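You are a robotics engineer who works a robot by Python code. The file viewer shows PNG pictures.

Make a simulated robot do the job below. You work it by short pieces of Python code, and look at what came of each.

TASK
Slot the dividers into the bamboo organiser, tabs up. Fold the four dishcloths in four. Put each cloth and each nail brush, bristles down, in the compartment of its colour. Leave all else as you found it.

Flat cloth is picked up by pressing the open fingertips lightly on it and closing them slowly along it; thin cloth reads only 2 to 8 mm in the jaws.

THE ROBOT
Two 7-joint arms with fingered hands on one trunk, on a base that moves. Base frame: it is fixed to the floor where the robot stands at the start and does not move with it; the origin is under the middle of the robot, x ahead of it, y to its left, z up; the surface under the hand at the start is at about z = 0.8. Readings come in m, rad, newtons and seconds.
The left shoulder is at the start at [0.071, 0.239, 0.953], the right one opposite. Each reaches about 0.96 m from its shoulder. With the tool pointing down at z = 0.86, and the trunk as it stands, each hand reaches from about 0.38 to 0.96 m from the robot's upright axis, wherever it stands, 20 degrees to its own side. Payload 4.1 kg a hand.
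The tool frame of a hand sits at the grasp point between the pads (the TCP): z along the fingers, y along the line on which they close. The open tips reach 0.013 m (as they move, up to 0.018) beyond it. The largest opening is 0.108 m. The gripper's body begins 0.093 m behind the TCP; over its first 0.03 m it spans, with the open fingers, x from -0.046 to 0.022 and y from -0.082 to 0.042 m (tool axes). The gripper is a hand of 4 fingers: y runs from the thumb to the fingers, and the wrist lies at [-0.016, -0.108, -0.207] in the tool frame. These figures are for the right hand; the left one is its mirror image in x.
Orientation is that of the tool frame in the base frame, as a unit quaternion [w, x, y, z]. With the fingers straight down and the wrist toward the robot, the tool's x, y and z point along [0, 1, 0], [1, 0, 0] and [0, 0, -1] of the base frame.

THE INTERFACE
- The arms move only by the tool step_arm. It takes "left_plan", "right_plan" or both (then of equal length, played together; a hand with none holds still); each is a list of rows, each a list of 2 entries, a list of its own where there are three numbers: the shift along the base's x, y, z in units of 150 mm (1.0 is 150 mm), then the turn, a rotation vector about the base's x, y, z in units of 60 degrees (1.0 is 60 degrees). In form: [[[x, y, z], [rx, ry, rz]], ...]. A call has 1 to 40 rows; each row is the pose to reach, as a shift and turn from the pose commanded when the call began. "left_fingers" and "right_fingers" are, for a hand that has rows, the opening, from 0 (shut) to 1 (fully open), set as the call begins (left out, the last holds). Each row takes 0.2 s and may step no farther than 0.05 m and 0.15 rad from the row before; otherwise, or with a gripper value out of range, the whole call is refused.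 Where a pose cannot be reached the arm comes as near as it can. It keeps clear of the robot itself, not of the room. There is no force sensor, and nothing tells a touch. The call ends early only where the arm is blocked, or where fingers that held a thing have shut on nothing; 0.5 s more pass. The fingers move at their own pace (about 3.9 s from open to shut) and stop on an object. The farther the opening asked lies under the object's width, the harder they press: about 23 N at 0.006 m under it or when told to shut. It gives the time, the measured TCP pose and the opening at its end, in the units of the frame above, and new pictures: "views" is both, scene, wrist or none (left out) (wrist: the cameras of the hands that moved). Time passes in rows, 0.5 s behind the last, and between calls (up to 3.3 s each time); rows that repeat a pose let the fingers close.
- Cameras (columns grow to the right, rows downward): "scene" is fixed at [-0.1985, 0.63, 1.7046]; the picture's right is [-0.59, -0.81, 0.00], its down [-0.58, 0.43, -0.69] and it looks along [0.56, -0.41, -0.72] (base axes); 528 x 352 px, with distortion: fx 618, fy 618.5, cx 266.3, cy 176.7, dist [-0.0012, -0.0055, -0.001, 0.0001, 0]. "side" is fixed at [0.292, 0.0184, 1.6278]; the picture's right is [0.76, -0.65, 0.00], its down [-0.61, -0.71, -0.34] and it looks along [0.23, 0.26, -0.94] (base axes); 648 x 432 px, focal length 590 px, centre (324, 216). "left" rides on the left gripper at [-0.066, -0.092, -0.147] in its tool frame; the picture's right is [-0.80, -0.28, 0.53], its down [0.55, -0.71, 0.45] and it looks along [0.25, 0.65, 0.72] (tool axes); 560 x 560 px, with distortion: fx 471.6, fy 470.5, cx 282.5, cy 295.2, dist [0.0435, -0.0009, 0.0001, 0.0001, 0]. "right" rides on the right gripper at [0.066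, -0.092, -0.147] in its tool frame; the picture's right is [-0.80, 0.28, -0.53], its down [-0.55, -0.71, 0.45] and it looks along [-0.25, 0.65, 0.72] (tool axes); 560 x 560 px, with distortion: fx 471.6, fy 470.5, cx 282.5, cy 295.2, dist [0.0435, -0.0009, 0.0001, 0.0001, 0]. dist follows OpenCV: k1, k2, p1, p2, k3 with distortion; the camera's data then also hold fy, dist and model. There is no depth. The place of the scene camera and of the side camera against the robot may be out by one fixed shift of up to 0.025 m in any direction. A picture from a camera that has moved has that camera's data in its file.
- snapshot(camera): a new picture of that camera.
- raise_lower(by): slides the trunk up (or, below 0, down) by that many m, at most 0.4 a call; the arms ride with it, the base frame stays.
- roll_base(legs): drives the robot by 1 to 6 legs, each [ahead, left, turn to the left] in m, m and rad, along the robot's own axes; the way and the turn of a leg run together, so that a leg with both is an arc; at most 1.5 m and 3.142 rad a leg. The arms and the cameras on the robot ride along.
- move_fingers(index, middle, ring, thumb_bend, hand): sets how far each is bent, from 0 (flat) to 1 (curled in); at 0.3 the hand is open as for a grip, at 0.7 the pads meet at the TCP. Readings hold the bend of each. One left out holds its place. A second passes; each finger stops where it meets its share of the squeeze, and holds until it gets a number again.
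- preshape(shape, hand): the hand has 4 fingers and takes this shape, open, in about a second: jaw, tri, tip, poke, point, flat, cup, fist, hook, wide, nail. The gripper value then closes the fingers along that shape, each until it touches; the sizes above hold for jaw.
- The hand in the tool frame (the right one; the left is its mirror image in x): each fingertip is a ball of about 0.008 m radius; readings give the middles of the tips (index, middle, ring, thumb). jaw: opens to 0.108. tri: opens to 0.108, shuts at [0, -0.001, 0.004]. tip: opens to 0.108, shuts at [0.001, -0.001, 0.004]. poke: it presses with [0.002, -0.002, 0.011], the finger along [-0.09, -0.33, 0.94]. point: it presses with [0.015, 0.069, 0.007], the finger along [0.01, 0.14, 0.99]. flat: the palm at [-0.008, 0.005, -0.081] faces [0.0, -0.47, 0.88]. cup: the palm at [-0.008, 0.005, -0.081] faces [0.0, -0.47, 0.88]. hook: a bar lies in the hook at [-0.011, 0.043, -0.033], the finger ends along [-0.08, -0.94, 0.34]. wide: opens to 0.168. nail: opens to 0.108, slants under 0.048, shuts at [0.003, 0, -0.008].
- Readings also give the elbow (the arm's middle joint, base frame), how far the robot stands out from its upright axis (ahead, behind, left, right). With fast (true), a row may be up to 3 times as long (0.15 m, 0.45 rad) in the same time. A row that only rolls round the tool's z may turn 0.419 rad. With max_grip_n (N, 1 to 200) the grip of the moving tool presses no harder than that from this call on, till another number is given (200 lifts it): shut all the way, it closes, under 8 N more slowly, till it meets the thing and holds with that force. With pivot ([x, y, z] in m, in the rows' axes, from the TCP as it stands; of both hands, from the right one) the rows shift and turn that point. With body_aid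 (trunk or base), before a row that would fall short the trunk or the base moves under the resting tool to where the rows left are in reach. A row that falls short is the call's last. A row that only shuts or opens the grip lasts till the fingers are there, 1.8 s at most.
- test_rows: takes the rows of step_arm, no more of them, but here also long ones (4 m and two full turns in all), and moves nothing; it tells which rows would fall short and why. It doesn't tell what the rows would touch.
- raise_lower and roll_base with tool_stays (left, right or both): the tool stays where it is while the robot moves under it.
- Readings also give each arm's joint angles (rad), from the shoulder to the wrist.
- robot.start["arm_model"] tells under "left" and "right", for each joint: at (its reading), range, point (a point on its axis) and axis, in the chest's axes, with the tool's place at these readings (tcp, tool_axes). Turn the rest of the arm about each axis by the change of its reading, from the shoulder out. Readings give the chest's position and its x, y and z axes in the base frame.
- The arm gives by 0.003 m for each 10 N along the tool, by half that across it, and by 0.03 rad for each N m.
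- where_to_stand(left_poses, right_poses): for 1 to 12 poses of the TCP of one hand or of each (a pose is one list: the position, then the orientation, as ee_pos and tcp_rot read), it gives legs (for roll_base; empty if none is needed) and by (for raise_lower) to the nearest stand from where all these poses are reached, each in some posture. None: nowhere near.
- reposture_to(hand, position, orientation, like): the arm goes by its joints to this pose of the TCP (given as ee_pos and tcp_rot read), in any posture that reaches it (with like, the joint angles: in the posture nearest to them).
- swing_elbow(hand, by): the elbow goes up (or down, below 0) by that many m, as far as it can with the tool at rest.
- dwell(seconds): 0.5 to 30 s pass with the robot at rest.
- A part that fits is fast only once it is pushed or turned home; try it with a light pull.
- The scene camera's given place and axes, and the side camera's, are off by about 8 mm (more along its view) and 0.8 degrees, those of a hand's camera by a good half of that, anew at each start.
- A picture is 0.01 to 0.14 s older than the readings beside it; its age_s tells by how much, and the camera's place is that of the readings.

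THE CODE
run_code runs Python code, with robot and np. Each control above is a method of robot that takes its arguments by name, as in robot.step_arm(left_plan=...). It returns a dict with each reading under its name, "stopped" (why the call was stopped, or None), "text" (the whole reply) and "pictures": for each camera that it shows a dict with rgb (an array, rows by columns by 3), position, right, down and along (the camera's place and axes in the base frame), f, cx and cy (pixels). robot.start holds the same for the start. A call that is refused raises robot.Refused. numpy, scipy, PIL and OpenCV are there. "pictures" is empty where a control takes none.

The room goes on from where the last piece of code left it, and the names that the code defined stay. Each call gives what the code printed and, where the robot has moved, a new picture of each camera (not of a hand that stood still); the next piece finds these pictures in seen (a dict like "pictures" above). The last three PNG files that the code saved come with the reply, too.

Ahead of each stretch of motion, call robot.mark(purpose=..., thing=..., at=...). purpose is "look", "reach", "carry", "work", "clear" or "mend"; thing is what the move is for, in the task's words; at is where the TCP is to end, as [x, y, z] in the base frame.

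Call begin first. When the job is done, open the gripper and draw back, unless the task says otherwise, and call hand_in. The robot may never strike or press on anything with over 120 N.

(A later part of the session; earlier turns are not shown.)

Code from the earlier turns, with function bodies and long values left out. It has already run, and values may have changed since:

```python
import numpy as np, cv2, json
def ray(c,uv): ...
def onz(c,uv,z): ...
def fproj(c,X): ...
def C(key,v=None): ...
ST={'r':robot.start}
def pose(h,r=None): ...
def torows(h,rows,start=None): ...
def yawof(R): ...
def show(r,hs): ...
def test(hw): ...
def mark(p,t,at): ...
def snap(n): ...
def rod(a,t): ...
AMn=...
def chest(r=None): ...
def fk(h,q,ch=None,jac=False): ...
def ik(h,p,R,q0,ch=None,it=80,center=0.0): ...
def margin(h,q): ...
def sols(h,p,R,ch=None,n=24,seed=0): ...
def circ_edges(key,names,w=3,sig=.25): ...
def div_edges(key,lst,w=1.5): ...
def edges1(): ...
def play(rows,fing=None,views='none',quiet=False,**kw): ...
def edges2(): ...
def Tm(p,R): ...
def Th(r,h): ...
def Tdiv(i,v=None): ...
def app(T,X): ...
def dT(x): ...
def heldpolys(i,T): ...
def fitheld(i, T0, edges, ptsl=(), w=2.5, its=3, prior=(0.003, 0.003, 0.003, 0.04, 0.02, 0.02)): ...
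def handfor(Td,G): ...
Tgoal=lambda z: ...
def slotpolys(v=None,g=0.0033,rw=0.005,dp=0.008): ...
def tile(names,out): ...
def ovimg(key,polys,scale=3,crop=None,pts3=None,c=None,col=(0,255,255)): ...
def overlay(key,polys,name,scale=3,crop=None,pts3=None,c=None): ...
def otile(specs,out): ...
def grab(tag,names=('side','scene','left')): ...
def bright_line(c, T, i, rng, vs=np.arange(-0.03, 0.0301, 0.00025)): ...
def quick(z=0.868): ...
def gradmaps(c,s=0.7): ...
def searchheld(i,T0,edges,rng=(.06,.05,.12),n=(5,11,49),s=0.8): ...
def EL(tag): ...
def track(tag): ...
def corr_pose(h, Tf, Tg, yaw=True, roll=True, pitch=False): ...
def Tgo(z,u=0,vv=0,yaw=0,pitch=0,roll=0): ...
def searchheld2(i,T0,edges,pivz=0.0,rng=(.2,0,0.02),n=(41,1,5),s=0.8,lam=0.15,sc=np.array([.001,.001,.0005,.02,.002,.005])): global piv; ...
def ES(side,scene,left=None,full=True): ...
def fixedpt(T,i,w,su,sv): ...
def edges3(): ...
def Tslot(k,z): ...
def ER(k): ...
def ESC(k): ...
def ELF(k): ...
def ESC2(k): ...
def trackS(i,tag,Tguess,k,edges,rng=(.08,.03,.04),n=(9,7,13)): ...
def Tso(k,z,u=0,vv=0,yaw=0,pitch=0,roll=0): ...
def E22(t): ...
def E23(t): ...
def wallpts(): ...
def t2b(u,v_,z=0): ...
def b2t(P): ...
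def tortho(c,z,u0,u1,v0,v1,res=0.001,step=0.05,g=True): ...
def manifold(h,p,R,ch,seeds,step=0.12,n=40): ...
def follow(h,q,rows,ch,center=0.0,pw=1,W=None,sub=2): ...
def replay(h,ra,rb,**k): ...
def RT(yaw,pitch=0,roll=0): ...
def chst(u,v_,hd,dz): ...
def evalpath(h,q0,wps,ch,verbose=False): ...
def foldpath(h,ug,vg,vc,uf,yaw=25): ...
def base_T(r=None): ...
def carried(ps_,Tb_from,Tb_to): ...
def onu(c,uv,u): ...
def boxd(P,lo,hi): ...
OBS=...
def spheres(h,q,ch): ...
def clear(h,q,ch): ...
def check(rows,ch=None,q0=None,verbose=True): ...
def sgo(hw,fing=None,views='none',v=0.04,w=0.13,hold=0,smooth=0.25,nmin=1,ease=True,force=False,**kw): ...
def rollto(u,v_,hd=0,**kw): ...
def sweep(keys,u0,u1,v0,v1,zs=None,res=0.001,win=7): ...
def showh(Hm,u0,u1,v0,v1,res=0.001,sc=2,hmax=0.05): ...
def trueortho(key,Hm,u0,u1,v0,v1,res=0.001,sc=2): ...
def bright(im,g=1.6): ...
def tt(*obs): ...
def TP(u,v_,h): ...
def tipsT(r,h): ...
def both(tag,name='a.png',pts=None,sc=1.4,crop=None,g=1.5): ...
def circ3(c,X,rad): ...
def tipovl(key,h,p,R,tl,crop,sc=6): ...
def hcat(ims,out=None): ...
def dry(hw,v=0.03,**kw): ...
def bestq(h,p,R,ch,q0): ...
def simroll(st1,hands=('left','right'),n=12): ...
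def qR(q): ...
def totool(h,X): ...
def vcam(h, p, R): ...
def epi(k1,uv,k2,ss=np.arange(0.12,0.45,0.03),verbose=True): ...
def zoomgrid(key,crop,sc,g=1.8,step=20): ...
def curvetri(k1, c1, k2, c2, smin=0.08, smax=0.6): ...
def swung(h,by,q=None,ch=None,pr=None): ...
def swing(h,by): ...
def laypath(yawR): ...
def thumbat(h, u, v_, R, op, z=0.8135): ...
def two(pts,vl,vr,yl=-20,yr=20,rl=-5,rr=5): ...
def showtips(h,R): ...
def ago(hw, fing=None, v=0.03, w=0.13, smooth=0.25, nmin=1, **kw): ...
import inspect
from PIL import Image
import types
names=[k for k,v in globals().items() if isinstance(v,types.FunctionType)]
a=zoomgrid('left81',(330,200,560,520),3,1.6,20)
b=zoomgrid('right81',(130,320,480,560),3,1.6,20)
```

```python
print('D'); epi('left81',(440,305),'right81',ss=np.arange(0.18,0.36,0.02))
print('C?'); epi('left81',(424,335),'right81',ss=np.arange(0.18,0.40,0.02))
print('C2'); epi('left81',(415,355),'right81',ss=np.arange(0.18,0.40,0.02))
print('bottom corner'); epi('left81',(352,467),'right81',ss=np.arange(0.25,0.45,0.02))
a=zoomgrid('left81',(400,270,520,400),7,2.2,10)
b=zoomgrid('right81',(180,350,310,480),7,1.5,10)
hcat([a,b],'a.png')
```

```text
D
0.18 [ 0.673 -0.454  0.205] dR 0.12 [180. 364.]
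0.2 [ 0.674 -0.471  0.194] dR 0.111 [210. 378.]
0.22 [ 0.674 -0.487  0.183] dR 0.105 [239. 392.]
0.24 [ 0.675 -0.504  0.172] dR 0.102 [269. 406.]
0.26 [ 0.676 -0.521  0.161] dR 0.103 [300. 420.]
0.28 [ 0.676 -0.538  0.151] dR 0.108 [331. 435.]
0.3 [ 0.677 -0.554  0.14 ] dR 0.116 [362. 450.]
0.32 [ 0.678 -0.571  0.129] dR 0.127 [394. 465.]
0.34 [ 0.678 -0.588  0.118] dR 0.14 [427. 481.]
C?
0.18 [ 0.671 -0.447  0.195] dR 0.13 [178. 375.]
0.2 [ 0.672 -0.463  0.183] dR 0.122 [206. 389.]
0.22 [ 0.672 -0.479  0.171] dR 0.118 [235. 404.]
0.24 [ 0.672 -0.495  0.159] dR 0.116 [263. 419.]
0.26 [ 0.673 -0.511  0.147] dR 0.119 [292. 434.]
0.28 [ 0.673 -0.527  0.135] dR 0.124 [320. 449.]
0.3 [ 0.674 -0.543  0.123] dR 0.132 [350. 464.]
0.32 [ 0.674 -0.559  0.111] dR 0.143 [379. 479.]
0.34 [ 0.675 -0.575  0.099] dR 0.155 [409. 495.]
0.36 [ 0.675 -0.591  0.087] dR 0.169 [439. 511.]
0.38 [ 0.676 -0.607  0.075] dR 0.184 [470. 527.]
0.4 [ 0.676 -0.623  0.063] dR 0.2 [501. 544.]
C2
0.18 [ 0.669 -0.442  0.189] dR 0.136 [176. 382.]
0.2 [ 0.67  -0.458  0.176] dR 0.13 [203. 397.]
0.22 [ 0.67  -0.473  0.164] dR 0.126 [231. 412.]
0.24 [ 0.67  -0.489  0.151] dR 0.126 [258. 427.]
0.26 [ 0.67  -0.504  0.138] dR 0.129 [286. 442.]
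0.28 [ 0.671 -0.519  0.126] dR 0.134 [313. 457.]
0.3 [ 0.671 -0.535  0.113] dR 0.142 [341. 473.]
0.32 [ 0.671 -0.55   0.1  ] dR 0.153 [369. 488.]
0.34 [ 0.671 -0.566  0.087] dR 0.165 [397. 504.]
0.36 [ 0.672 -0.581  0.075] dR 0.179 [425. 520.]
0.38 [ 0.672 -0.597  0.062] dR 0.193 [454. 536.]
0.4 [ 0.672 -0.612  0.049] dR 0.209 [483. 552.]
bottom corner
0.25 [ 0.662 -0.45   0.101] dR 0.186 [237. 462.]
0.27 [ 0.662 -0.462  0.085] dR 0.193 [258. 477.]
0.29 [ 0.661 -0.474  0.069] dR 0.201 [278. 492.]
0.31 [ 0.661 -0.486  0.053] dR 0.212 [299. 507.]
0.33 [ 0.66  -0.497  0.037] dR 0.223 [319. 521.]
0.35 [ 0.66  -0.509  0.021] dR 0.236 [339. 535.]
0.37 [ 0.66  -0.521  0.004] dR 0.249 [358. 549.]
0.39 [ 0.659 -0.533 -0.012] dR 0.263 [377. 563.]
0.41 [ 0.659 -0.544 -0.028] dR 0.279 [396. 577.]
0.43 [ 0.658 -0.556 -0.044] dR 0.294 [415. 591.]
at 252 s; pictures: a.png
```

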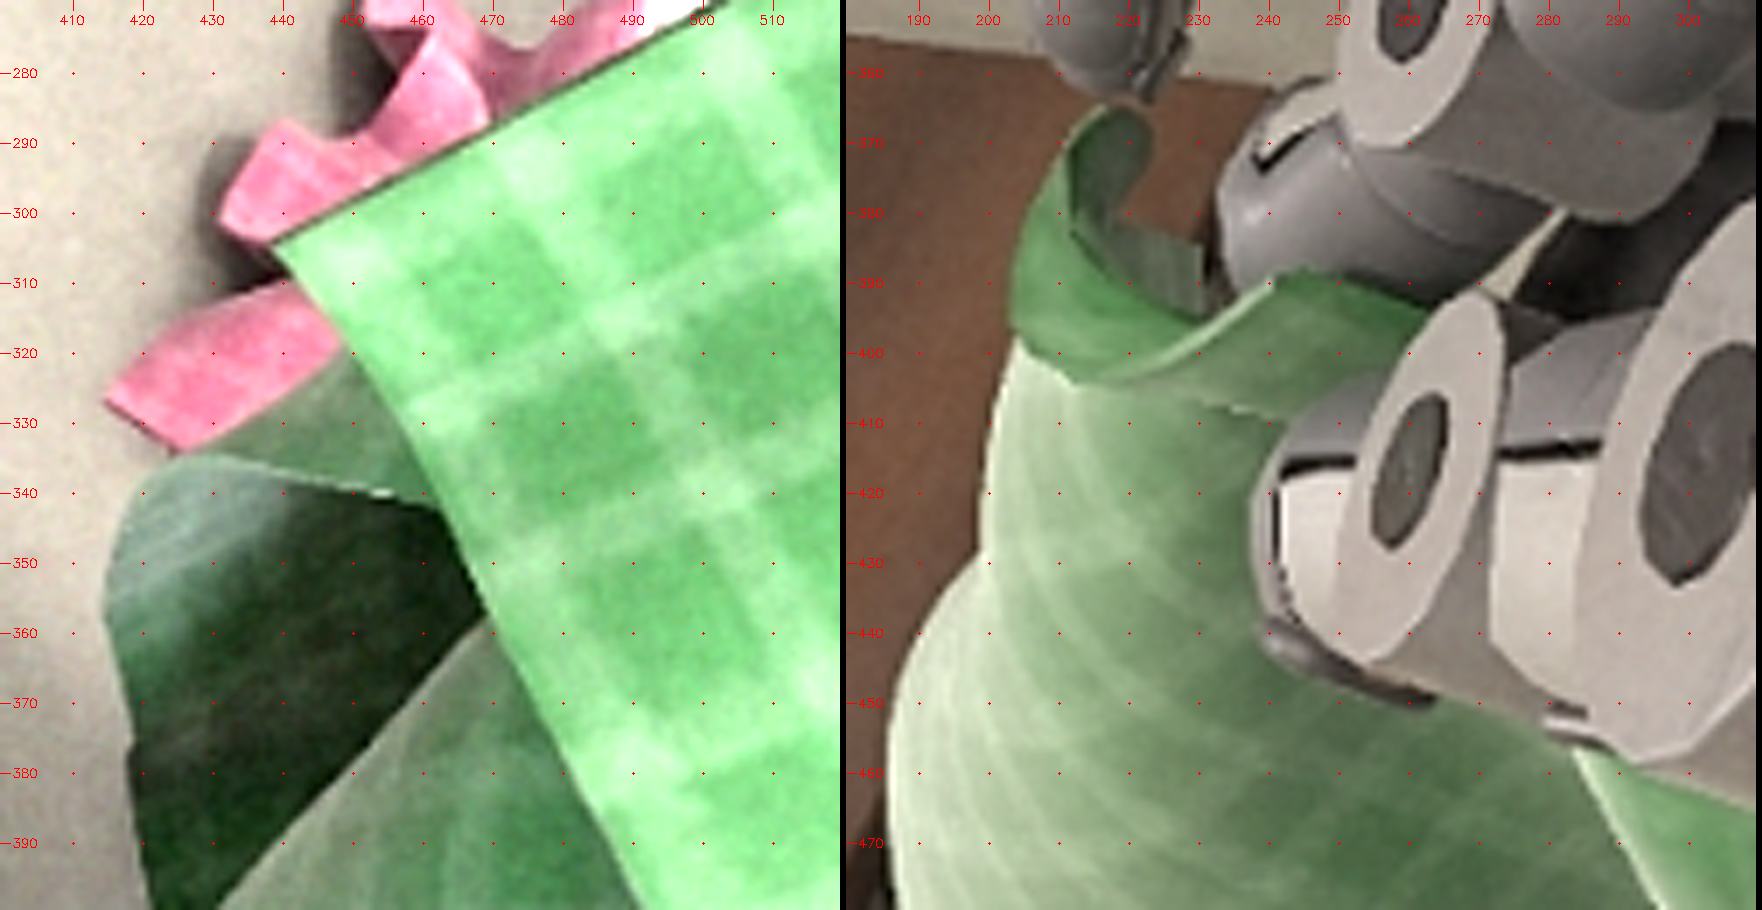

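```python
for k in ['left81','right81']:
    c=C(k); print(k, np.round(b2t(c['position']),3) if True else '', )
c1=[(440,305),(450,320),(460,337),(470,358),(480,375),(492,398),(500,420),(505,445),(509,468),(500,476),(470,480),(440,477),(400,471),(380,473),(365,478),(352,467)]
c2=[(218,366),(212,368),(205,380),(203,396),(200,415),(199,428),(190,440),(186,460),(187,485),(195,510),(205,523),(225,533),(245,541),(270,534),(300,535),(322,542)]
r=curvetri('left81',c1,'right81',c2)
print(r)
print(ST['r']['stands out'], ST['r']['robot x, y, heading'])
print(fproj(C('left81'),pose('right')[0]))
```

```text
left81 [ 0.667 -0.303  1.102]
right81 [ 0.562 -0.66   1.191]
(440, 305) [ 0.674 -0.469  0.195] res 0.3 toolL [-0.067  0.011  0.026]
(450, 320) [ 0.667 -0.469  0.192] res 0.2 toolL [-0.067  0.006  0.031]
(460, 337) [ 0.66  -0.47   0.188] res 0.2 toolL [-0.067  0.001  0.038]
(470, 358) [ 0.652 -0.47   0.182] res 0.4 toolL [-0.065 -0.006  0.044]
(480, 375) [ 0.645 -0.469  0.178] res 0.2 toolL [-0.065 -0.011  0.05 ]
(492, 398) [ 0.625 -0.529  0.125] res 0.2 toolL [-0.062  0.007  0.13 ]
(500, 420) [ 0.618 -0.513  0.129] res 0.2 toolL [-0.06  -0.008  0.121]
(505, 445) [ 0.621 -0.467  0.158] res 0.2 toolL [-0.057 -0.033  0.072]
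(509, 468) [ 0.611 -0.476  0.141] res 0.1 toolL [-0.052 -0.036  0.093]
(500, 476) [ 0.611 -0.473  0.136] res 0.0 toolL [-0.047 -0.037  0.094]
(470, 480) [ 0.615 -0.484  0.111] res 0.1 toolL [-0.032 -0.028  0.115]
(440, 477) [ 0.623 -0.488  0.093] res 0.3 toolL [-0.017 -0.018  0.126]
(400, 471) [ 0.647 -0.437  0.139] res 0.1 toolL [-0.017 -0.029  0.053]
(380, 473) [ 0.645 -0.502  0.045] res 0.1 toolL [0.021 0.007 0.155]
(365, 478) [ 0.656 -0.428  0.132] res 0.3 toolL [-0.004 -0.026  0.048]
(352, 467) [ 0.663 -0.428  0.132] res 0.1 toolL [-0.001 -0.021  0.046]
[[ 0.7702 -0.2835  0.9943]
 [ 0.7641 -0.2854  0.9909]
 [ 0.7576 -0.2877  0.9866]
 [ 0.7499 -0.2895  0.981 ]
 [ 0.7431 -0.2909  0.9773]
 [ 0.7388 -0.354   0.9239]
 [ 0.728  -0.34    0.9281]
 [ 0.7189 -0.2951  0.9569]
 [ 0.7112 -0.3059  0.94  ]
 [ 0.711  -0.3034  0.9351]
 [ 0.7169 -0.3127  0.91  ]
 [ 0.7266 -0.315   0.8923]
 [ 0.7365 -0.259   0.9383]
 [ 0.7509 -0.3224  0.8442]
 [ 0.743  -0.2482  0.9313]
 [ 0.7494 -0.2466  0.9311]]
[0.74, 0.29, 0.59, 0.39] [0.1115, -0.2799, -0.092]
[[651.374 171.706]]
at 252 s; pictures: none, as the robot has not moved
```

```python
c=C('right81')
def rayp(c,uv,s):
    o,d=ray(c,uv)
    d=np.array(d).ravel(); 
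    return np.array(o).ravel()+d/np.linalg.norm(d)*s
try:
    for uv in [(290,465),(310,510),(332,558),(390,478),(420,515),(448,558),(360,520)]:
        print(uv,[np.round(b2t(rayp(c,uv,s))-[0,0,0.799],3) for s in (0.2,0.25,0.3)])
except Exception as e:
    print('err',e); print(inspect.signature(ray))
import dis
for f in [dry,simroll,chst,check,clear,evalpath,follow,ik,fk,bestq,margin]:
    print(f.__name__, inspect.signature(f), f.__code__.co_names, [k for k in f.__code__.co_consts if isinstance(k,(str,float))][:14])
```

```text
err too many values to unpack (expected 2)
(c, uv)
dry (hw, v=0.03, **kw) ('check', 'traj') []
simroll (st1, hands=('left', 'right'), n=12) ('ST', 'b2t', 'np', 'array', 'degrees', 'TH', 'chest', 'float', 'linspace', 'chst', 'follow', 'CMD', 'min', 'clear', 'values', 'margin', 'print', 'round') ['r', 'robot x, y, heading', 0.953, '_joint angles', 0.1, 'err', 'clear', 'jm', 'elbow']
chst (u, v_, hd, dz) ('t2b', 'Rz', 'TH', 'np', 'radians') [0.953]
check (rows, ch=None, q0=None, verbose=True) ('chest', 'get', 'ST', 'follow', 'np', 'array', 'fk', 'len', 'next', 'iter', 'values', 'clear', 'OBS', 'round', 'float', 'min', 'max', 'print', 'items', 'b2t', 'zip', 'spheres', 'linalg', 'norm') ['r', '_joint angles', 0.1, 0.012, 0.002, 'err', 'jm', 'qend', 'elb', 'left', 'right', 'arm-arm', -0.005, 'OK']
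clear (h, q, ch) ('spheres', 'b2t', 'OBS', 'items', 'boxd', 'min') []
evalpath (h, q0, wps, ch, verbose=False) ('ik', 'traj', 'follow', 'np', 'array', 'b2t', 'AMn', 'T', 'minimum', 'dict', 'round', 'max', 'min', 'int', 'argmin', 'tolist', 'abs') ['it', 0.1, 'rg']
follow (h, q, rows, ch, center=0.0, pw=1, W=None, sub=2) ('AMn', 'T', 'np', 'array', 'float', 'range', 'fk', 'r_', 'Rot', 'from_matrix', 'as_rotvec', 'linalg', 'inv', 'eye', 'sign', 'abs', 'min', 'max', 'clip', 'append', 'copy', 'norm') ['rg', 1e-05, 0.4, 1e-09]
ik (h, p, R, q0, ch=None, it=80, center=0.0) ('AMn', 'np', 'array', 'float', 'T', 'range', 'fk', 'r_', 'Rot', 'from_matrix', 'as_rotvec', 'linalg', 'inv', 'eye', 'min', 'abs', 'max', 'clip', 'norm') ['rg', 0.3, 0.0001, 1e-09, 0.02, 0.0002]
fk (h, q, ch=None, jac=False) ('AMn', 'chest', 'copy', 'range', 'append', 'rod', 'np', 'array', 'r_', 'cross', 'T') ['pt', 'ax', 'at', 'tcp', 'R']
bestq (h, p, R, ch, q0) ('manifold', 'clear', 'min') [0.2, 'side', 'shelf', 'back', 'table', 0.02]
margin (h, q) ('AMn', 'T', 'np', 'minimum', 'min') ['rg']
at 252 s; pictures: none, as the robot has not moved
```

```python
def rayp(c,uv,s):
    o=np.array(c['position']); p=np.array(onz(c,uv,o[2]-0.1)).ravel(); d=p-o
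    return o+d/np.linalg.norm(d)*s
def T3(p): 
    q=np.array(b2t(np.array(p))).copy(); q[2]-=0.799; return np.round(q,3)
for uv in [(290,465),(310,510),(332,558),(390,478),(420,515),(448,558),(360,520)]:
    print(uv,[T3(rayp(c,uv,s)) for s in (0.2,0.25,0.3)])
print(OBS)
res=dry({'right':[(TP(0.66,-0.50,0.27),RT(45,0,50)),(TP(0.64,-0.47,0.26),RT(75,0,45)),(TP(0.53,-0.45,0.18),RT(75,0,35)),(TP(0.43,-0.43,0.09),RT(70,0,10))],
 'left':[(TP(0.68,-0.33,0.20),RT(-45,0,-30)),(TP(0.68,-0.30,0.20),RT(-55,0,-10)),(TP(0.68,-0.32,0.18),RT(-60,0,-5)),(TP(0.67,-0.36,0.14),RT(-70,0,0))]})
print(res)
```

```text
(290, 465) [array([ 0.624, -0.565,  0.227]), array([ 0.639, -0.541,  0.186]), array([ 0.655, -0.517,  0.145])]
(310, 510) [array([ 0.613, -0.575,  0.218]), array([ 0.625, -0.554,  0.174]), array([ 0.638, -0.533,  0.131])]
(332, 558) [array([ 0.602, -0.586,  0.21 ]), array([ 0.612, -0.568,  0.165]), array([ 0.622, -0.55 ,  0.119])]
(390, 478) [array([ 0.634, -0.6  ,  0.215]), array([ 0.652, -0.585,  0.171]), array([ 0.67 , -0.57 ,  0.127])]
(420, 515) [array([ 0.626, -0.612,  0.208]), array([ 0.643, -0.6  ,  0.163]), array([ 0.659, -0.588,  0.117])]
(448, 558) [array([ 0.617, -0.623,  0.203]), array([ 0.631, -0.614,  0.156]), array([ 0.645, -0.605,  0.109])]
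(360, 520) [array([ 0.617, -0.593,  0.211]), array([ 0.631, -0.576,  0.166]), array([ 0.645, -0.559,  0.121])]
{'side': ([-5, -5, 0], [5, -0.885, 3]), 'back': ([0.89, -5, 0], [5, 5, 3]), 'shelf': ([0.52, -5, 1.378], [5, 5, 2]), 'table': ([0.272, -0.89, 0.72], [0.9, 0.572, 0.8]), 'org': ([0.29, -0.065, 0.8], [0.795, 0.277, 0.88]), 'rack': ([0.32, -0.345, 0.8], [0.815, -0.14, 0.85])}
right err 0.0 jm 0.03 {'side': 0.063, 'back': 0.066, 'table': 0.095} qend [ 0.51  0.44 -0.76  2.21  1.12 -1.52 -0.17] elb [ 0.19 -0.74  0.96]
left err 0.0 jm 0.39 {'shelf': 0.004} qend [ 1.21  1.12 -1.52  2.05  1.01 -0.62  0.56] elb [0.55 0.06 1.25]
arm-arm 0.099 NOT OK
(False, {'left': array([ 1.2082,  1.1211, -1.5215,  2.0476,  1.0085, -0.6187,  0.5572]), 'right': array([ 0.5089,  0.4388, -0.7569,  2.2089,  1.1189, -1.5197, -0.1654])})
at 252 s; pictures: none, as the robot has not moved
```

```python
import io, contextlib
def quiet(fn_,*a,**k):
    s=io.StringIO()
    with contextlib.redirect_stdout(s): r=fn_(*a,**k)
    return r,s.getvalue()
r,s=quiet(simroll,(-0.13,-0.28,-10,0.30)); print(r,s)
print(chst(-0.13,-0.28,-10,0.3))
print(ST['r']['left_joint angles'],ST['r']['right_joint angles'])
print(AMn['left']['rg'] if 'rg' in AMn['left'] else AMn['left'].keys())
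print(AMn['right']['rg'])
```

```text
((array([-0.0543, -0.2997,  1.253 ]), array([[ 0.9967, -0.0809,  0.    ],
       [ 0.0809,  0.9967,  0.    ],
       [ 0.    ,  0.    ,  1.    ]])), {'left': array([ 1.2136,  0.2397, -0.4361,  0.4631,  1.6314, -1.0816, -0.1364]), 'right': array([ 0.9816,  0.408 , -0.0389,  1.0035,  1.3336, -1.3351,  0.2198])}) left err 0.0284 clear 0.096 jm 0.43 [ 1.21  0.24 -0.44  0.46  1.63 -1.08 -0.14] elbow [ 0.36 -0.13  1.16]
right err 0.0 clear 0.068 jm 0.57 [ 0.98  0.41 -0.04  1.    1.33 -1.34  0.22] elbow [ 0.23 -0.67  1.1 ]

(array([-0.0543, -0.2997,  1.253 ]), array([[ 0.9967, -0.0809,  0.    ],
       [ 0.0809,  0.9967,  0.    ],
       [ 0.    ,  0.    ,  1.    ]]))
[1.066, 1.087, -1.365, 1.833, 1.623, -0.229, 0.806] [0.661, 0.311, -0.106, 1.742, 1.265, -1.447, 0.56]
[[-1.1519  2.9671]
 [-0.4014  2.5656]
 [-2.5656  2.5656]
 [ 0.0349  2.5133]
 [-2.8623  2.8623]
 [-2.0071  2.0071]
 [-3.002   3.002 ]]
[[-1.1519  2.9671]
 [-0.4014  2.5656]
 [-2.5656  2.5656]
 [ 0.0349  2.5133]
 [-2.8623  2.8623]
 [-2.0071  2.0071]
 [-3.002   3.002 ]]
at 252 s; pictures: none, as the robot has not moved
```

```python
def jtrace(h,wps,q0=None,ch=None):
    q=np.array(ST['r'][h+'_joint angles']) if q0 is None else q0
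    out=[]
    for k in range(1,len(wps)+1):
        r,s=quiet(dry,{h:wps[:k]},**({} if ch is None else {'ch':ch}))
        print(k,s.strip().replace('\n',' | '))
for yaw in (60,70):
    print('yaw',yaw)
    jtrace('right',[(TP(0.66,-0.50,0.27),RT(35,0,45)),(TP(0.64,-0.48,0.26),RT(yaw,0,35)),(TP(0.53,-0.46,0.18),RT(yaw,0,25)),(TP(0.44,-0.45,0.09),RT(yaw,0,10))])
print('left')
jtrace('left',[(TP(0.66,-0.33,0.20),RT(-40,0,-25)),(TP(0.64,-0.32,0.18),RT(-50,0,0)),(TP(0.64,-0.38,0.12),RT(-60,0,5)),(TP(0.65,-0.46,0.016),RT(-60,0,5))])
print(swung('left',-0.1))
```

```text
yaw 60
1 right err 0.0 jm 0.39 {'side': 0.071} qend [ 0.97  0.28 -0.26  1.39  1.46 -1.61  0.2 ] elb [ 0.34 -0.7   1.07] | arm-arm 0.16 OK
2 right err 0.0 jm 0.23 {'side': 0.071, 'shelf': 0.094} qend [ 1.1   0.24 -0.38  1.24  1.57 -1.77 -0.18] elb [ 0.38 -0.68  1.11] | arm-arm 0.122 OK
3 right err 0.0 jm 0.24 {'side': 0.071, 'shelf': 0.097} qend [ 0.75  0.35 -0.5   1.86  1.42 -1.65 -0.03] elb [ 0.28 -0.73  1.01] | arm-arm 0.117 OK
4 right err 0.0 jm 0.24 {'side': 0.063, 'shelf': 0.097, 'table': 0.095} qend [ 0.45  0.45 -0.71  2.23  1.02 -1.51 -0.07] elb [ 0.17 -0.74  0.95] | arm-arm 0.117 OK
yaw 70
1 right err 0.0 jm 0.39 {'side': 0.071} qend [ 0.97  0.28 -0.26  1.39  1.46 -1.61  0.2 ] elb [ 0.34 -0.7   1.07] | arm-arm 0.16 OK
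2 right err 0.0 jm 0.15 {'side': 0.071, 'back': 0.098, 'shelf': 0.094} qend [ 1.19  0.21 -0.41  1.06  1.63 -1.86 -0.36] elb [ 0.39 -0.67  1.14] | arm-arm 0.113 OK
3 right err 0.0 jm 0.16 {'side': 0.071, 'shelf': 0.097} qend [ 0.82  0.35 -0.53  1.77  1.52 -1.7  -0.18] elb [ 0.3  -0.72  1.03] | arm-arm 0.108 OK
4 right err 0.0 jm 0.15 {'side': 0.056, 'shelf': 0.097, 'table': 0.099} qend [ 0.51  0.46 -0.71  2.18  1.16 -1.53 -0.21] elb [ 0.19 -0.75  0.96] | arm-arm 0.108 OK
left
1 left err 0.0 jm 0.36 {'shelf': 0.019} qend [ 1.18  1.32 -1.47  2.16  1.05 -0.5   1.15] elb [0.51 0.12 1.28] | arm-arm 0.242 OK
2 left err 0.0 jm 0.23 {'shelf': 0.021} qend [ 1.2   1.25 -1.52  2.28  0.7  -0.84  1.12] elb [0.53 0.1  1.27] | arm-arm 0.241 OK
3 left err 0.0 jm 0.25 {'shelf': 0.021} qend [ 1.17  1.04 -1.58  2.13  0.58 -0.82  1.02] elb [0.56 0.04 1.22] | arm-arm 0.193 OK
4 left err 0.0 jm 0.25 {'shelf': 0.02, 'table': 0.066, 'rack': 0.078} qend [ 1.06  0.73 -1.6   1.79  0.46 -0.77  1.04] elb [ 0.56 -0.05  1.13] | arm-arm 0.175 OK
[ 0.729   0.9467 -0.8499  1.8224  1.4444 -0.5822  0.7735]
at 252 s; pictures: none, as the robot has not moved
```

```python
mark('mend','green dishcloth',TP(0.44,-0.45,0.09))
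swing('left',-0.07)
hw={'right':[(TP(0.66,-0.52,0.27),RT(35,0,48)),(TP(0.66,-0.49,0.255),RT(62,0,40)),(TP(0.56,-0.47,0.19),RT(65,0,32)),(TP(0.44,-0.45,0.09),RT(65,0,22))],
    'left':[(TP(0.68,-0.33,0.19),RT(-40,0,-30)),(TP(0.67,-0.31,0.18),RT(-48,0,-12)),(TP(0.67,-0.32,0.16),RT(-55,0,0)),(TP(0.67,-0.36,0.12),RT(-60,0,0))]}
ok,_=dry(hw)
if ok:
    sgo(hw,v=0.025)
    grab('82',['left','right','scene'])
    hcat([C('left82')['rgb'],C('right82')['rgb'],C('scene82')['rgb']],'a.png')
```

```text
elbow [0.519 0.075 1.138] [0.82, 1.007, -1.002, 1.829, 1.485, -0.469, 0.803] None [-0.1 -0.7  0.2]
right err 0.0 jm 0.19 {'side': 0.066, 'back': 0.099, 'table': 0.093} qend [ 0.51  0.42 -0.63  2.08  1.3  -1.57 -0.13] elb [ 0.19 -0.74  0.96]
left err 0.0 jm 0.35 {'shelf': 0.084} qend [ 0.93  1.04 -1.22  2.06  0.83 -0.86  0.68] elb [0.53 0.07 1.17]
arm-arm 0.106 OK
right err 0.0 jm 0.19 {'side': 0.062, 'back': 0.098, 'table': 0.095} qend [ 0.52  0.43 -0.65  2.08  1.3  -1.56 -0.12] elb [ 0.19 -0.74  0.96]
left err 0.0 jm 0.35 {'shelf': 0.084} qend [ 0.93  1.04 -1.22  2.06  0.83 -0.86  0.68] elb [0.53 0.07 1.17]
arm-arm 0.106 OK
right pos [ 0.5389 -0.3247  0.8889] err mm [-0.6 -0.5 -0.1] rot err [-0.     0.002 -0.001] w 0.0 bend [0.69, 0.7, 1.0, 0.7] q [0.511, 0.436, -0.642, 2.087, 1.304, -1.562, -0.12] elbow [0.37, -0.668, 0.959]
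left pos [ 0.7387 -0.1796  0.919 ] err mm [-0.5 -0.7 -0. ] rot err [-0.001  0.002  0.002] w 0.0335 bend [0.58, 0.58, 0.95, 0.57] q [0.923, 1.035, -1.206, 2.065, 0.824, -0.88, 0.681] elbow [0.496, 0.201, 1.164]
t 258.4 stopped None
at 258 s; pictures: scene, right, left, side, a.png
```

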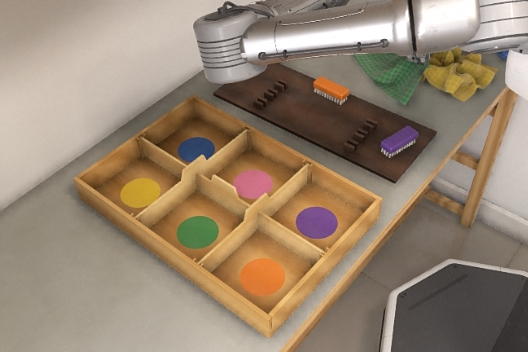

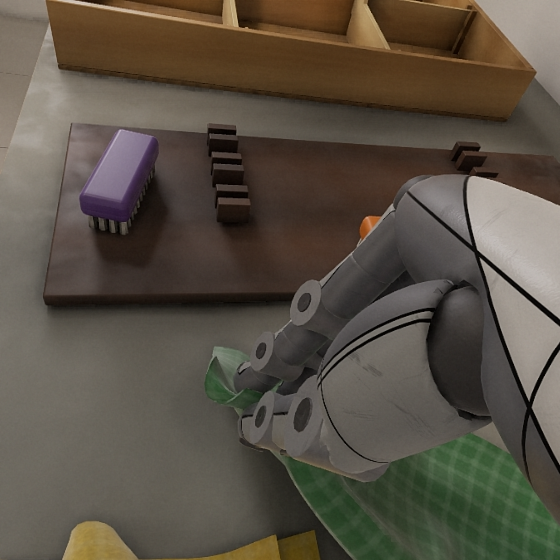

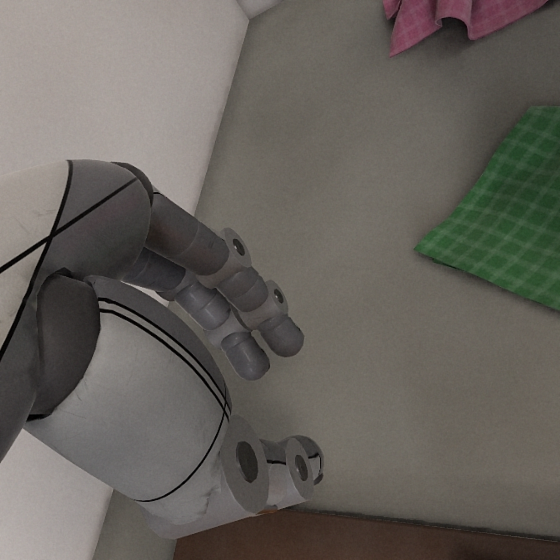

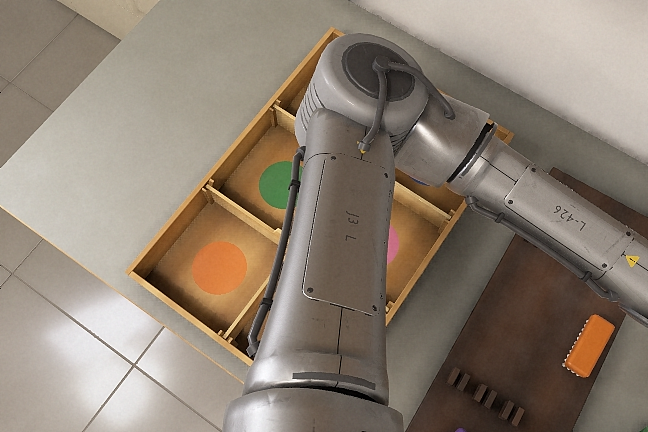

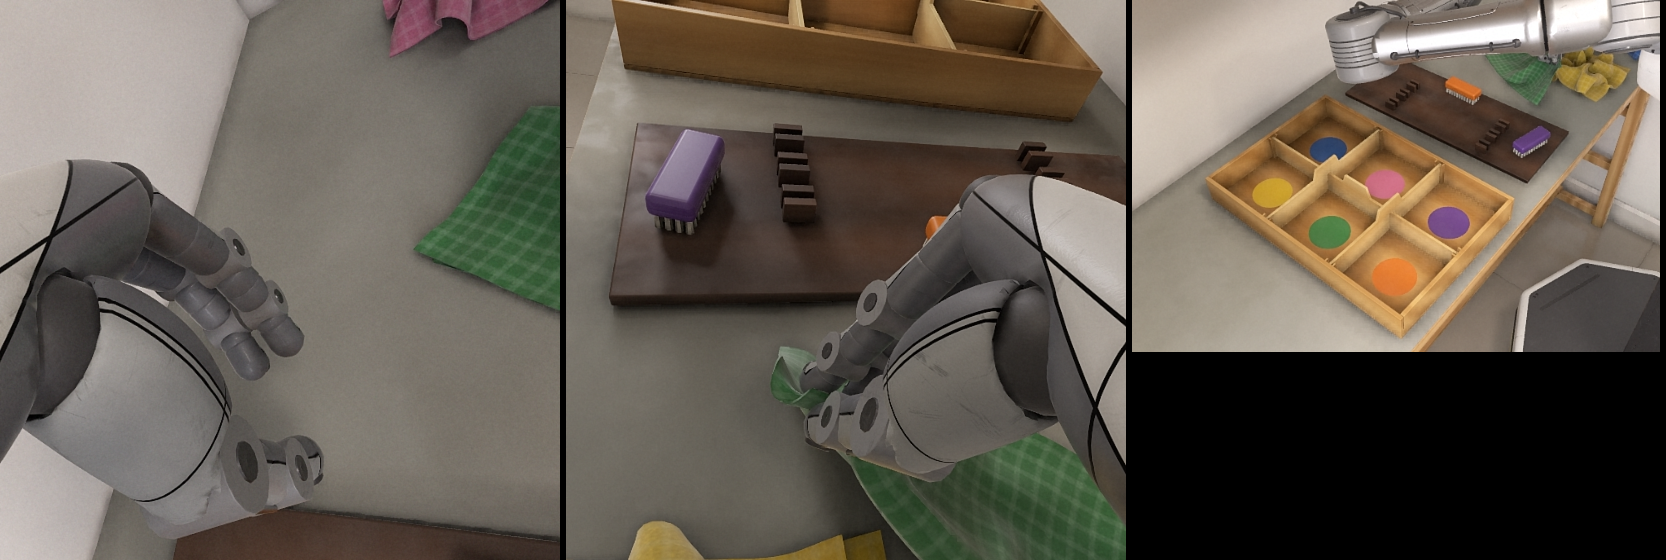

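```python
a=tortho(C('left82'),0.803,0.55,0.80,-0.66,-0.38,res=0.0004)
b=zoomgrid('left82',(400,80,560,330),3.5,2.0,20)
d=zoomgrid('scene82',(330,20,500,130),4,1.3,20)
hcat([a,b,d],'a.png')
e=zoomgrid('right82',(180,320,560,560),3.5,1.8,20)
hcat([e],'b.png')
for uv in [(415,248),(530,106),(560,106),(560,310),(470,190)]:
    print(uv,T3(np.ravel(onz(C('left82'),uv,0.803))))
```

```text
(415, 248) [ 0.66  -0.495  0.004]
(530, 106) [ 0.587 -0.592  0.004]
(560, 106) [ 0.571 -0.584  0.004]
(560, 310) [ 0.582 -0.441  0.004]
(470, 190) [ 0.625 -0.533  0.004]
at 258 s; pictures: a.png, b.png
```

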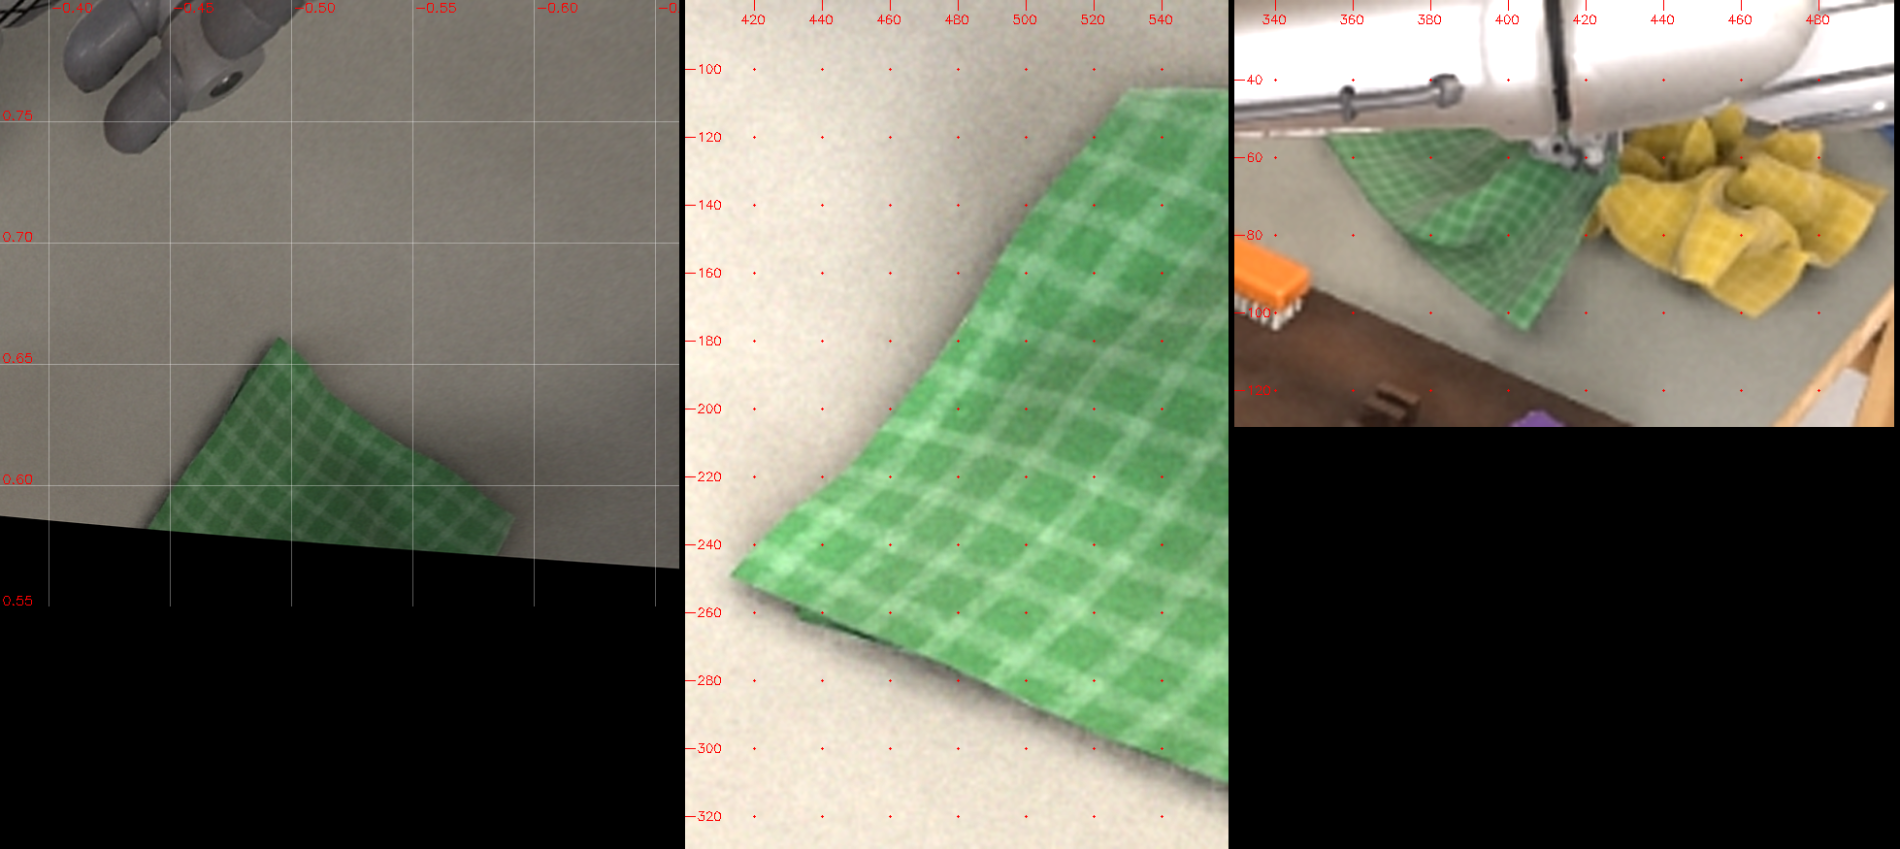

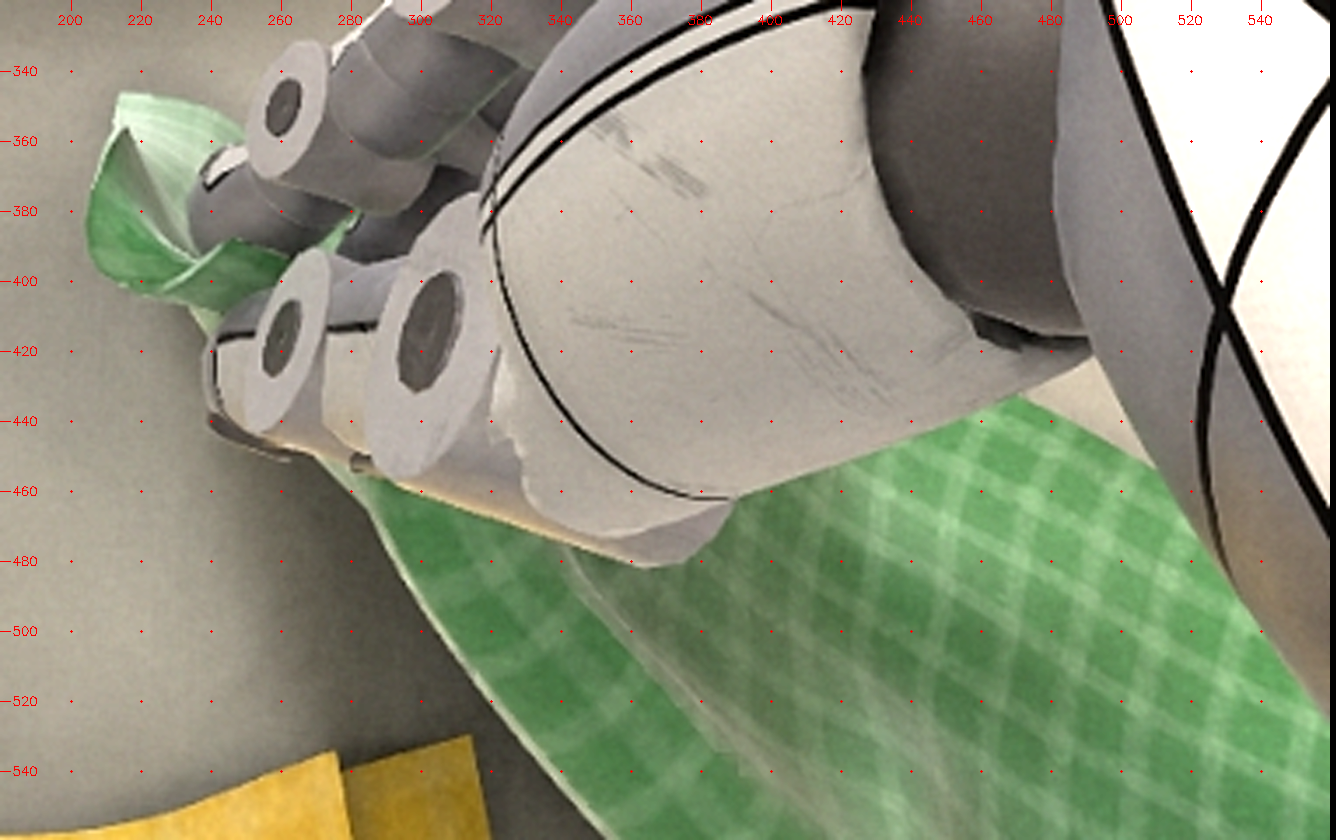

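```python
for yaw,rl in ((-95,0),(-105,0),(-115,0),(-105,-15),(-115,-15)):
    print(yaw,rl)
    dry({'left':[(TP(0.63,-0.48,0.09),RT(-85,0,rl)),(TP(0.595,-0.555,0.06),RT(yaw,0,rl)),(TP(0.578,-0.575,0.016),RT(yaw,0,rl))],
         'right':[(TP(0.435,-0.45,0.09),RT(65,0,12)),(TP(0.43,-0.45,0.085),RT(62,0,5)),(TP(0.43,-0.45,0.085),RT(62,0,5))]})
```

```text
-95 0
left err 0.0 jm 0.47 {'table': 0.065} qend [ 1.09  0.48 -1.43  1.61  1.1  -0.69  0.09] elb [ 0.56 -0.14  1.11]
right err 0.0 jm 0.23 {'side': 0.053, 'table': 0.096} qend [ 0.44  0.48 -0.77  2.29  0.94 -1.47 -0.09] elb [ 0.16 -0.75  0.95]
arm-arm 0.005 OK
-105 0
left err 0.0 jm 0.47 {'table': 0.065} qend [ 1.14  0.47 -1.45  1.55  1.37 -0.67 -0.24] elb [ 0.56 -0.15  1.13]
right err 0.0 jm 0.23 {'side': 0.053, 'table': 0.096} qend [ 0.44  0.48 -0.77  2.29  0.94 -1.47 -0.09] elb [ 0.16 -0.75  0.95]
arm-arm 0.02 OK
-115 0
left err 0.0 jm 0.47 {'table': 0.065} qend [ 1.17  0.44 -1.42  1.47  1.6  -0.74 -0.57] elb [ 0.56 -0.17  1.13]
right err 0.0 jm 0.23 {'side': 0.053, 'table': 0.096} qend [ 0.44  0.49 -0.77  2.29  0.94 -1.47 -0.09] elb [ 0.16 -0.75  0.95]
arm-arm 0.038 OK
-105 -15
left err 0.0 jm 0.48 {'table': 0.058} qend [ 1.13  0.38 -1.29  1.28  1.76 -0.91 -0.53] elb [ 0.55 -0.18  1.11]
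right err 0.0 jm 0.23 {'side': 0.053, 'table': 0.096} qend [ 0.44  0.48 -0.77  2.29  0.94 -1.47 -0.09] elb [ 0.16 -0.75  0.95]
arm-arm 0.06 OK
-115 -15
left err 0.0 jm 0.48 {'table': 0.058} qend [ 1.15  0.31 -1.25  1.14  1.85 -1.06 -0.77] elb [ 0.55 -0.21  1.12]
right err 0.0 jm 0.23 {'side': 0.053, 'table': 0.096} qend [ 0.44  0.49 -0.77  2.29  0.94 -1.47 -0.09] elb [ 0.16 -0.75  0.95]
arm-arm 0.076 OK
at 258 s; pictures: none, as the robot has not moved
```

```python
mark('reach','green dishcloth',TP(0.578,-0.575,0.016))
hw={'left':[(TP(0.635,-0.48,0.095),RT(-90,0,-8)),(TP(0.595,-0.555,0.065),RT(-115,0,-10))],
    'right':[(TP(0.44,-0.45,0.09),RT(64,0,16)),(TP(0.44,-0.45,0.09),RT(63,0,12))]}
sgo(hw,fing={'left':0.38},v=0.03)
grab('83',['left','right','scene'])
a=zoomgrid('left83',(200,160,560,520),2.5,2.0,20)
hcat([a,tortho(C('left83'),0.806,0.48,0.70,-0.66,-0.44,res=0.0003)],'a.png')
```

```text
left err 0.0 jm 0.47 {} qend [ 1.2   0.46 -1.27  1.36  1.83 -1.   -0.68] elb [ 0.57 -0.17  1.15]
right err 0.0 jm 0.32 {'side': 0.053, 'table': 0.096} qend [ 0.49  0.47 -0.72  2.2   1.12 -1.49 -0.1 ] elb [ 0.18 -0.75  0.96]
arm-arm 0.067 OK
left pos [ 0.7165 -0.3872  0.8639] err mm [ 0.5 -0.6 -0.1] rot err [ 0.    -0.002 -0.   ] w 0.0413 bend [0.55, 0.55, 0.95, 0.54] q [1.187, 0.459, -1.251, 1.381, 1.798, -1.007, -0.66] elbow [0.589, -0.016, 1.146]
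right pos [ 0.5392 -0.3254  0.8887] err mm [-0.3 -1.2 -0.3] rot err [ 0.003 -0.    -0.   ] w 0.0 bend [0.69, 0.7, 1.0, 0.7] q [0.473, 0.454, -0.691, 2.21, 1.107, -1.52, -0.105] elbow [0.356, -0.675, 0.952]
t 261.7 stopped None
at 262 s; pictures: scene, right, left, side, a.png
```

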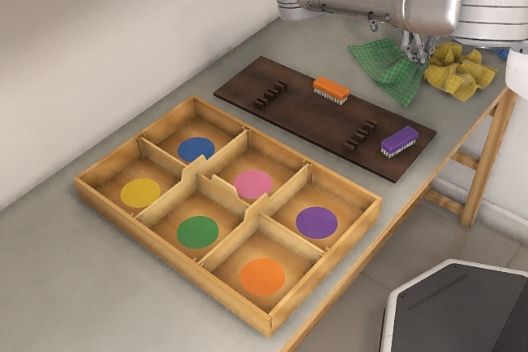

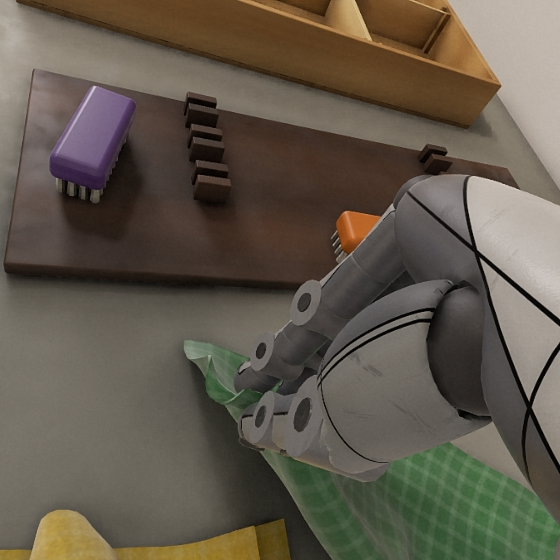

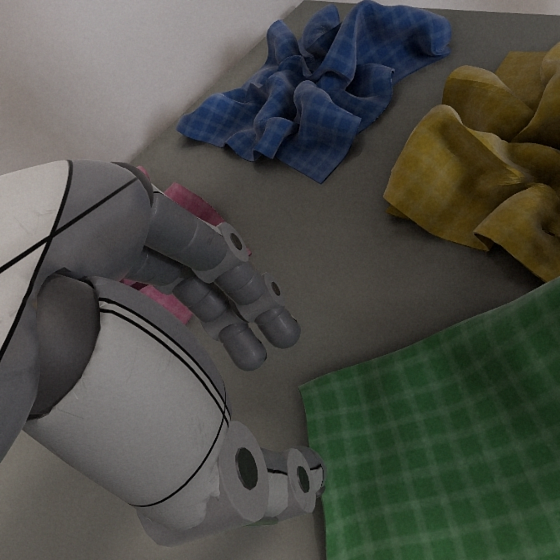

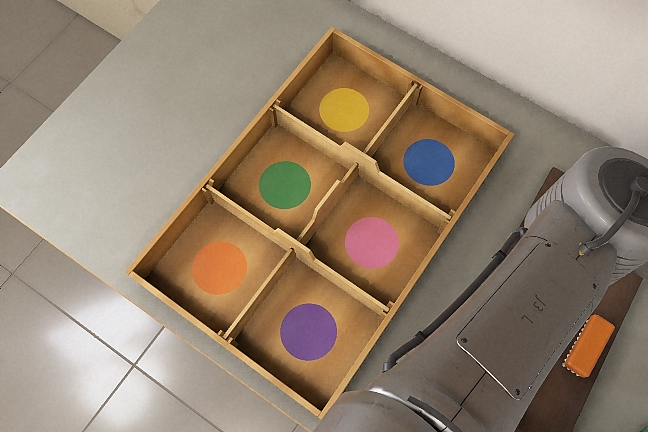

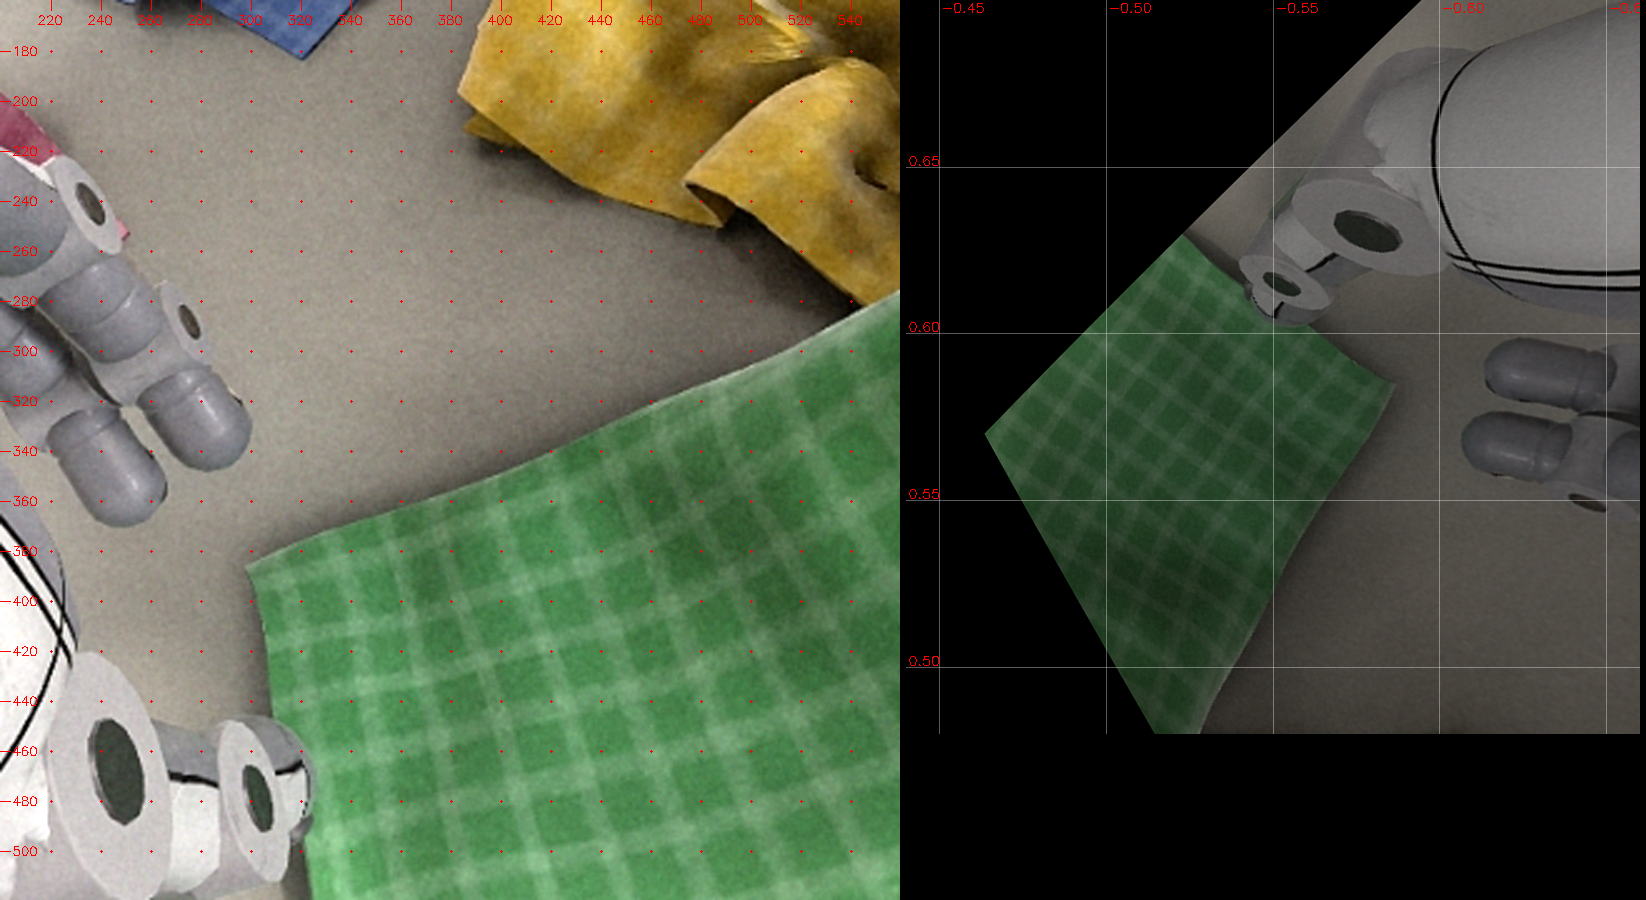

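```python
print(tt(('left82',(529,106)),('left83',(298,386))))
c1=[(298,386),(303,400),(307,420),(310,440),(322,500),(325,530),(326,559)]
c2=[(529,106),(520,117),(500,142),(485,170),(465,198),(447,220),(430,235),(414,248)]
r=curvetri('left83',c1,'left82',c2)
for uv in [(298,386),(340,370),(400,348),(450,326),(500,304),(559,277)]:
    print(uv,[T3(np.ravel(onz(C('left83'),uv,0.799+hh))) for hh in (0.01,0.02,0.03)])
print(tipsT(ST['r'],'left') if True else '')
hcat([zoomgrid('scene83',(330,20,500,130),6,1.3,20)],'a.png')
```

```text
[ 0.5859 -0.5822  0.0139] [array([ 1.5, -1. ]), array([-0.7,  1.8])]
[ 0.5859 -0.5822  0.0139]
(298, 386) [ 0.585 -0.583  0.014] res 3.7 toolL [0.011 0.029 0.05 ]
(303, 400) [ 0.589 -0.571  0.021] res 0.2 toolL [0.008 0.017 0.043]
(307, 420) [ 0.594 -0.562  0.022] res 0.2 toolL [0.009 0.006 0.042]
(310, 440) [ 0.6   -0.555  0.022] res 0.1 toolL [ 0.011 -0.003  0.042]
(322, 500) [ 0.614 -0.537  0.014] res 0.2 toolL [ 0.018 -0.025  0.048]
(325, 530) [ 0.622 -0.529  0.01 ] res 0.2 toolL [ 0.022 -0.035  0.052]
(326, 559) [ 0.63  -0.523  0.005] res 0.3 toolL [ 0.028 -0.044  0.056]
(298, 386) [array([ 0.585, -0.585,  0.01 ]), array([ 0.585, -0.579,  0.02 ]), array([ 0.586, -0.573,  0.03 ])]
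(340, 370) [array([ 0.565, -0.573,  0.01 ]), array([ 0.567, -0.568,  0.02 ]), array([ 0.568, -0.562,  0.03 ])]
(400, 348) [array([ 0.539, -0.557,  0.01 ]), array([ 0.541, -0.552,  0.02 ]), array([ 0.544, -0.547,  0.03 ])]
(450, 326) [array([ 0.516, -0.545,  0.01 ]), array([ 0.52 , -0.541,  0.02 ]), array([ 0.524, -0.537,  0.03 ])]
(500, 304) [array([ 0.494, -0.534,  0.01 ]), array([ 0.499, -0.53 ,  0.02 ]), array([ 0.504, -0.526,  0.03 ])]
(559, 277) [array([ 0.469, -0.521,  0.01 ]), array([ 0.475, -0.518,  0.02 ]), array([ 0.481, -0.515,  0.03 ])]
[[ 0.575  -0.577   0.8622]
 [ 0.5907 -0.584   0.858 ]
 [ 0.6321 -0.5649  0.9191]
 [ 0.6091 -0.5306  0.8604]]
at 262 s; pictures: a.png
```

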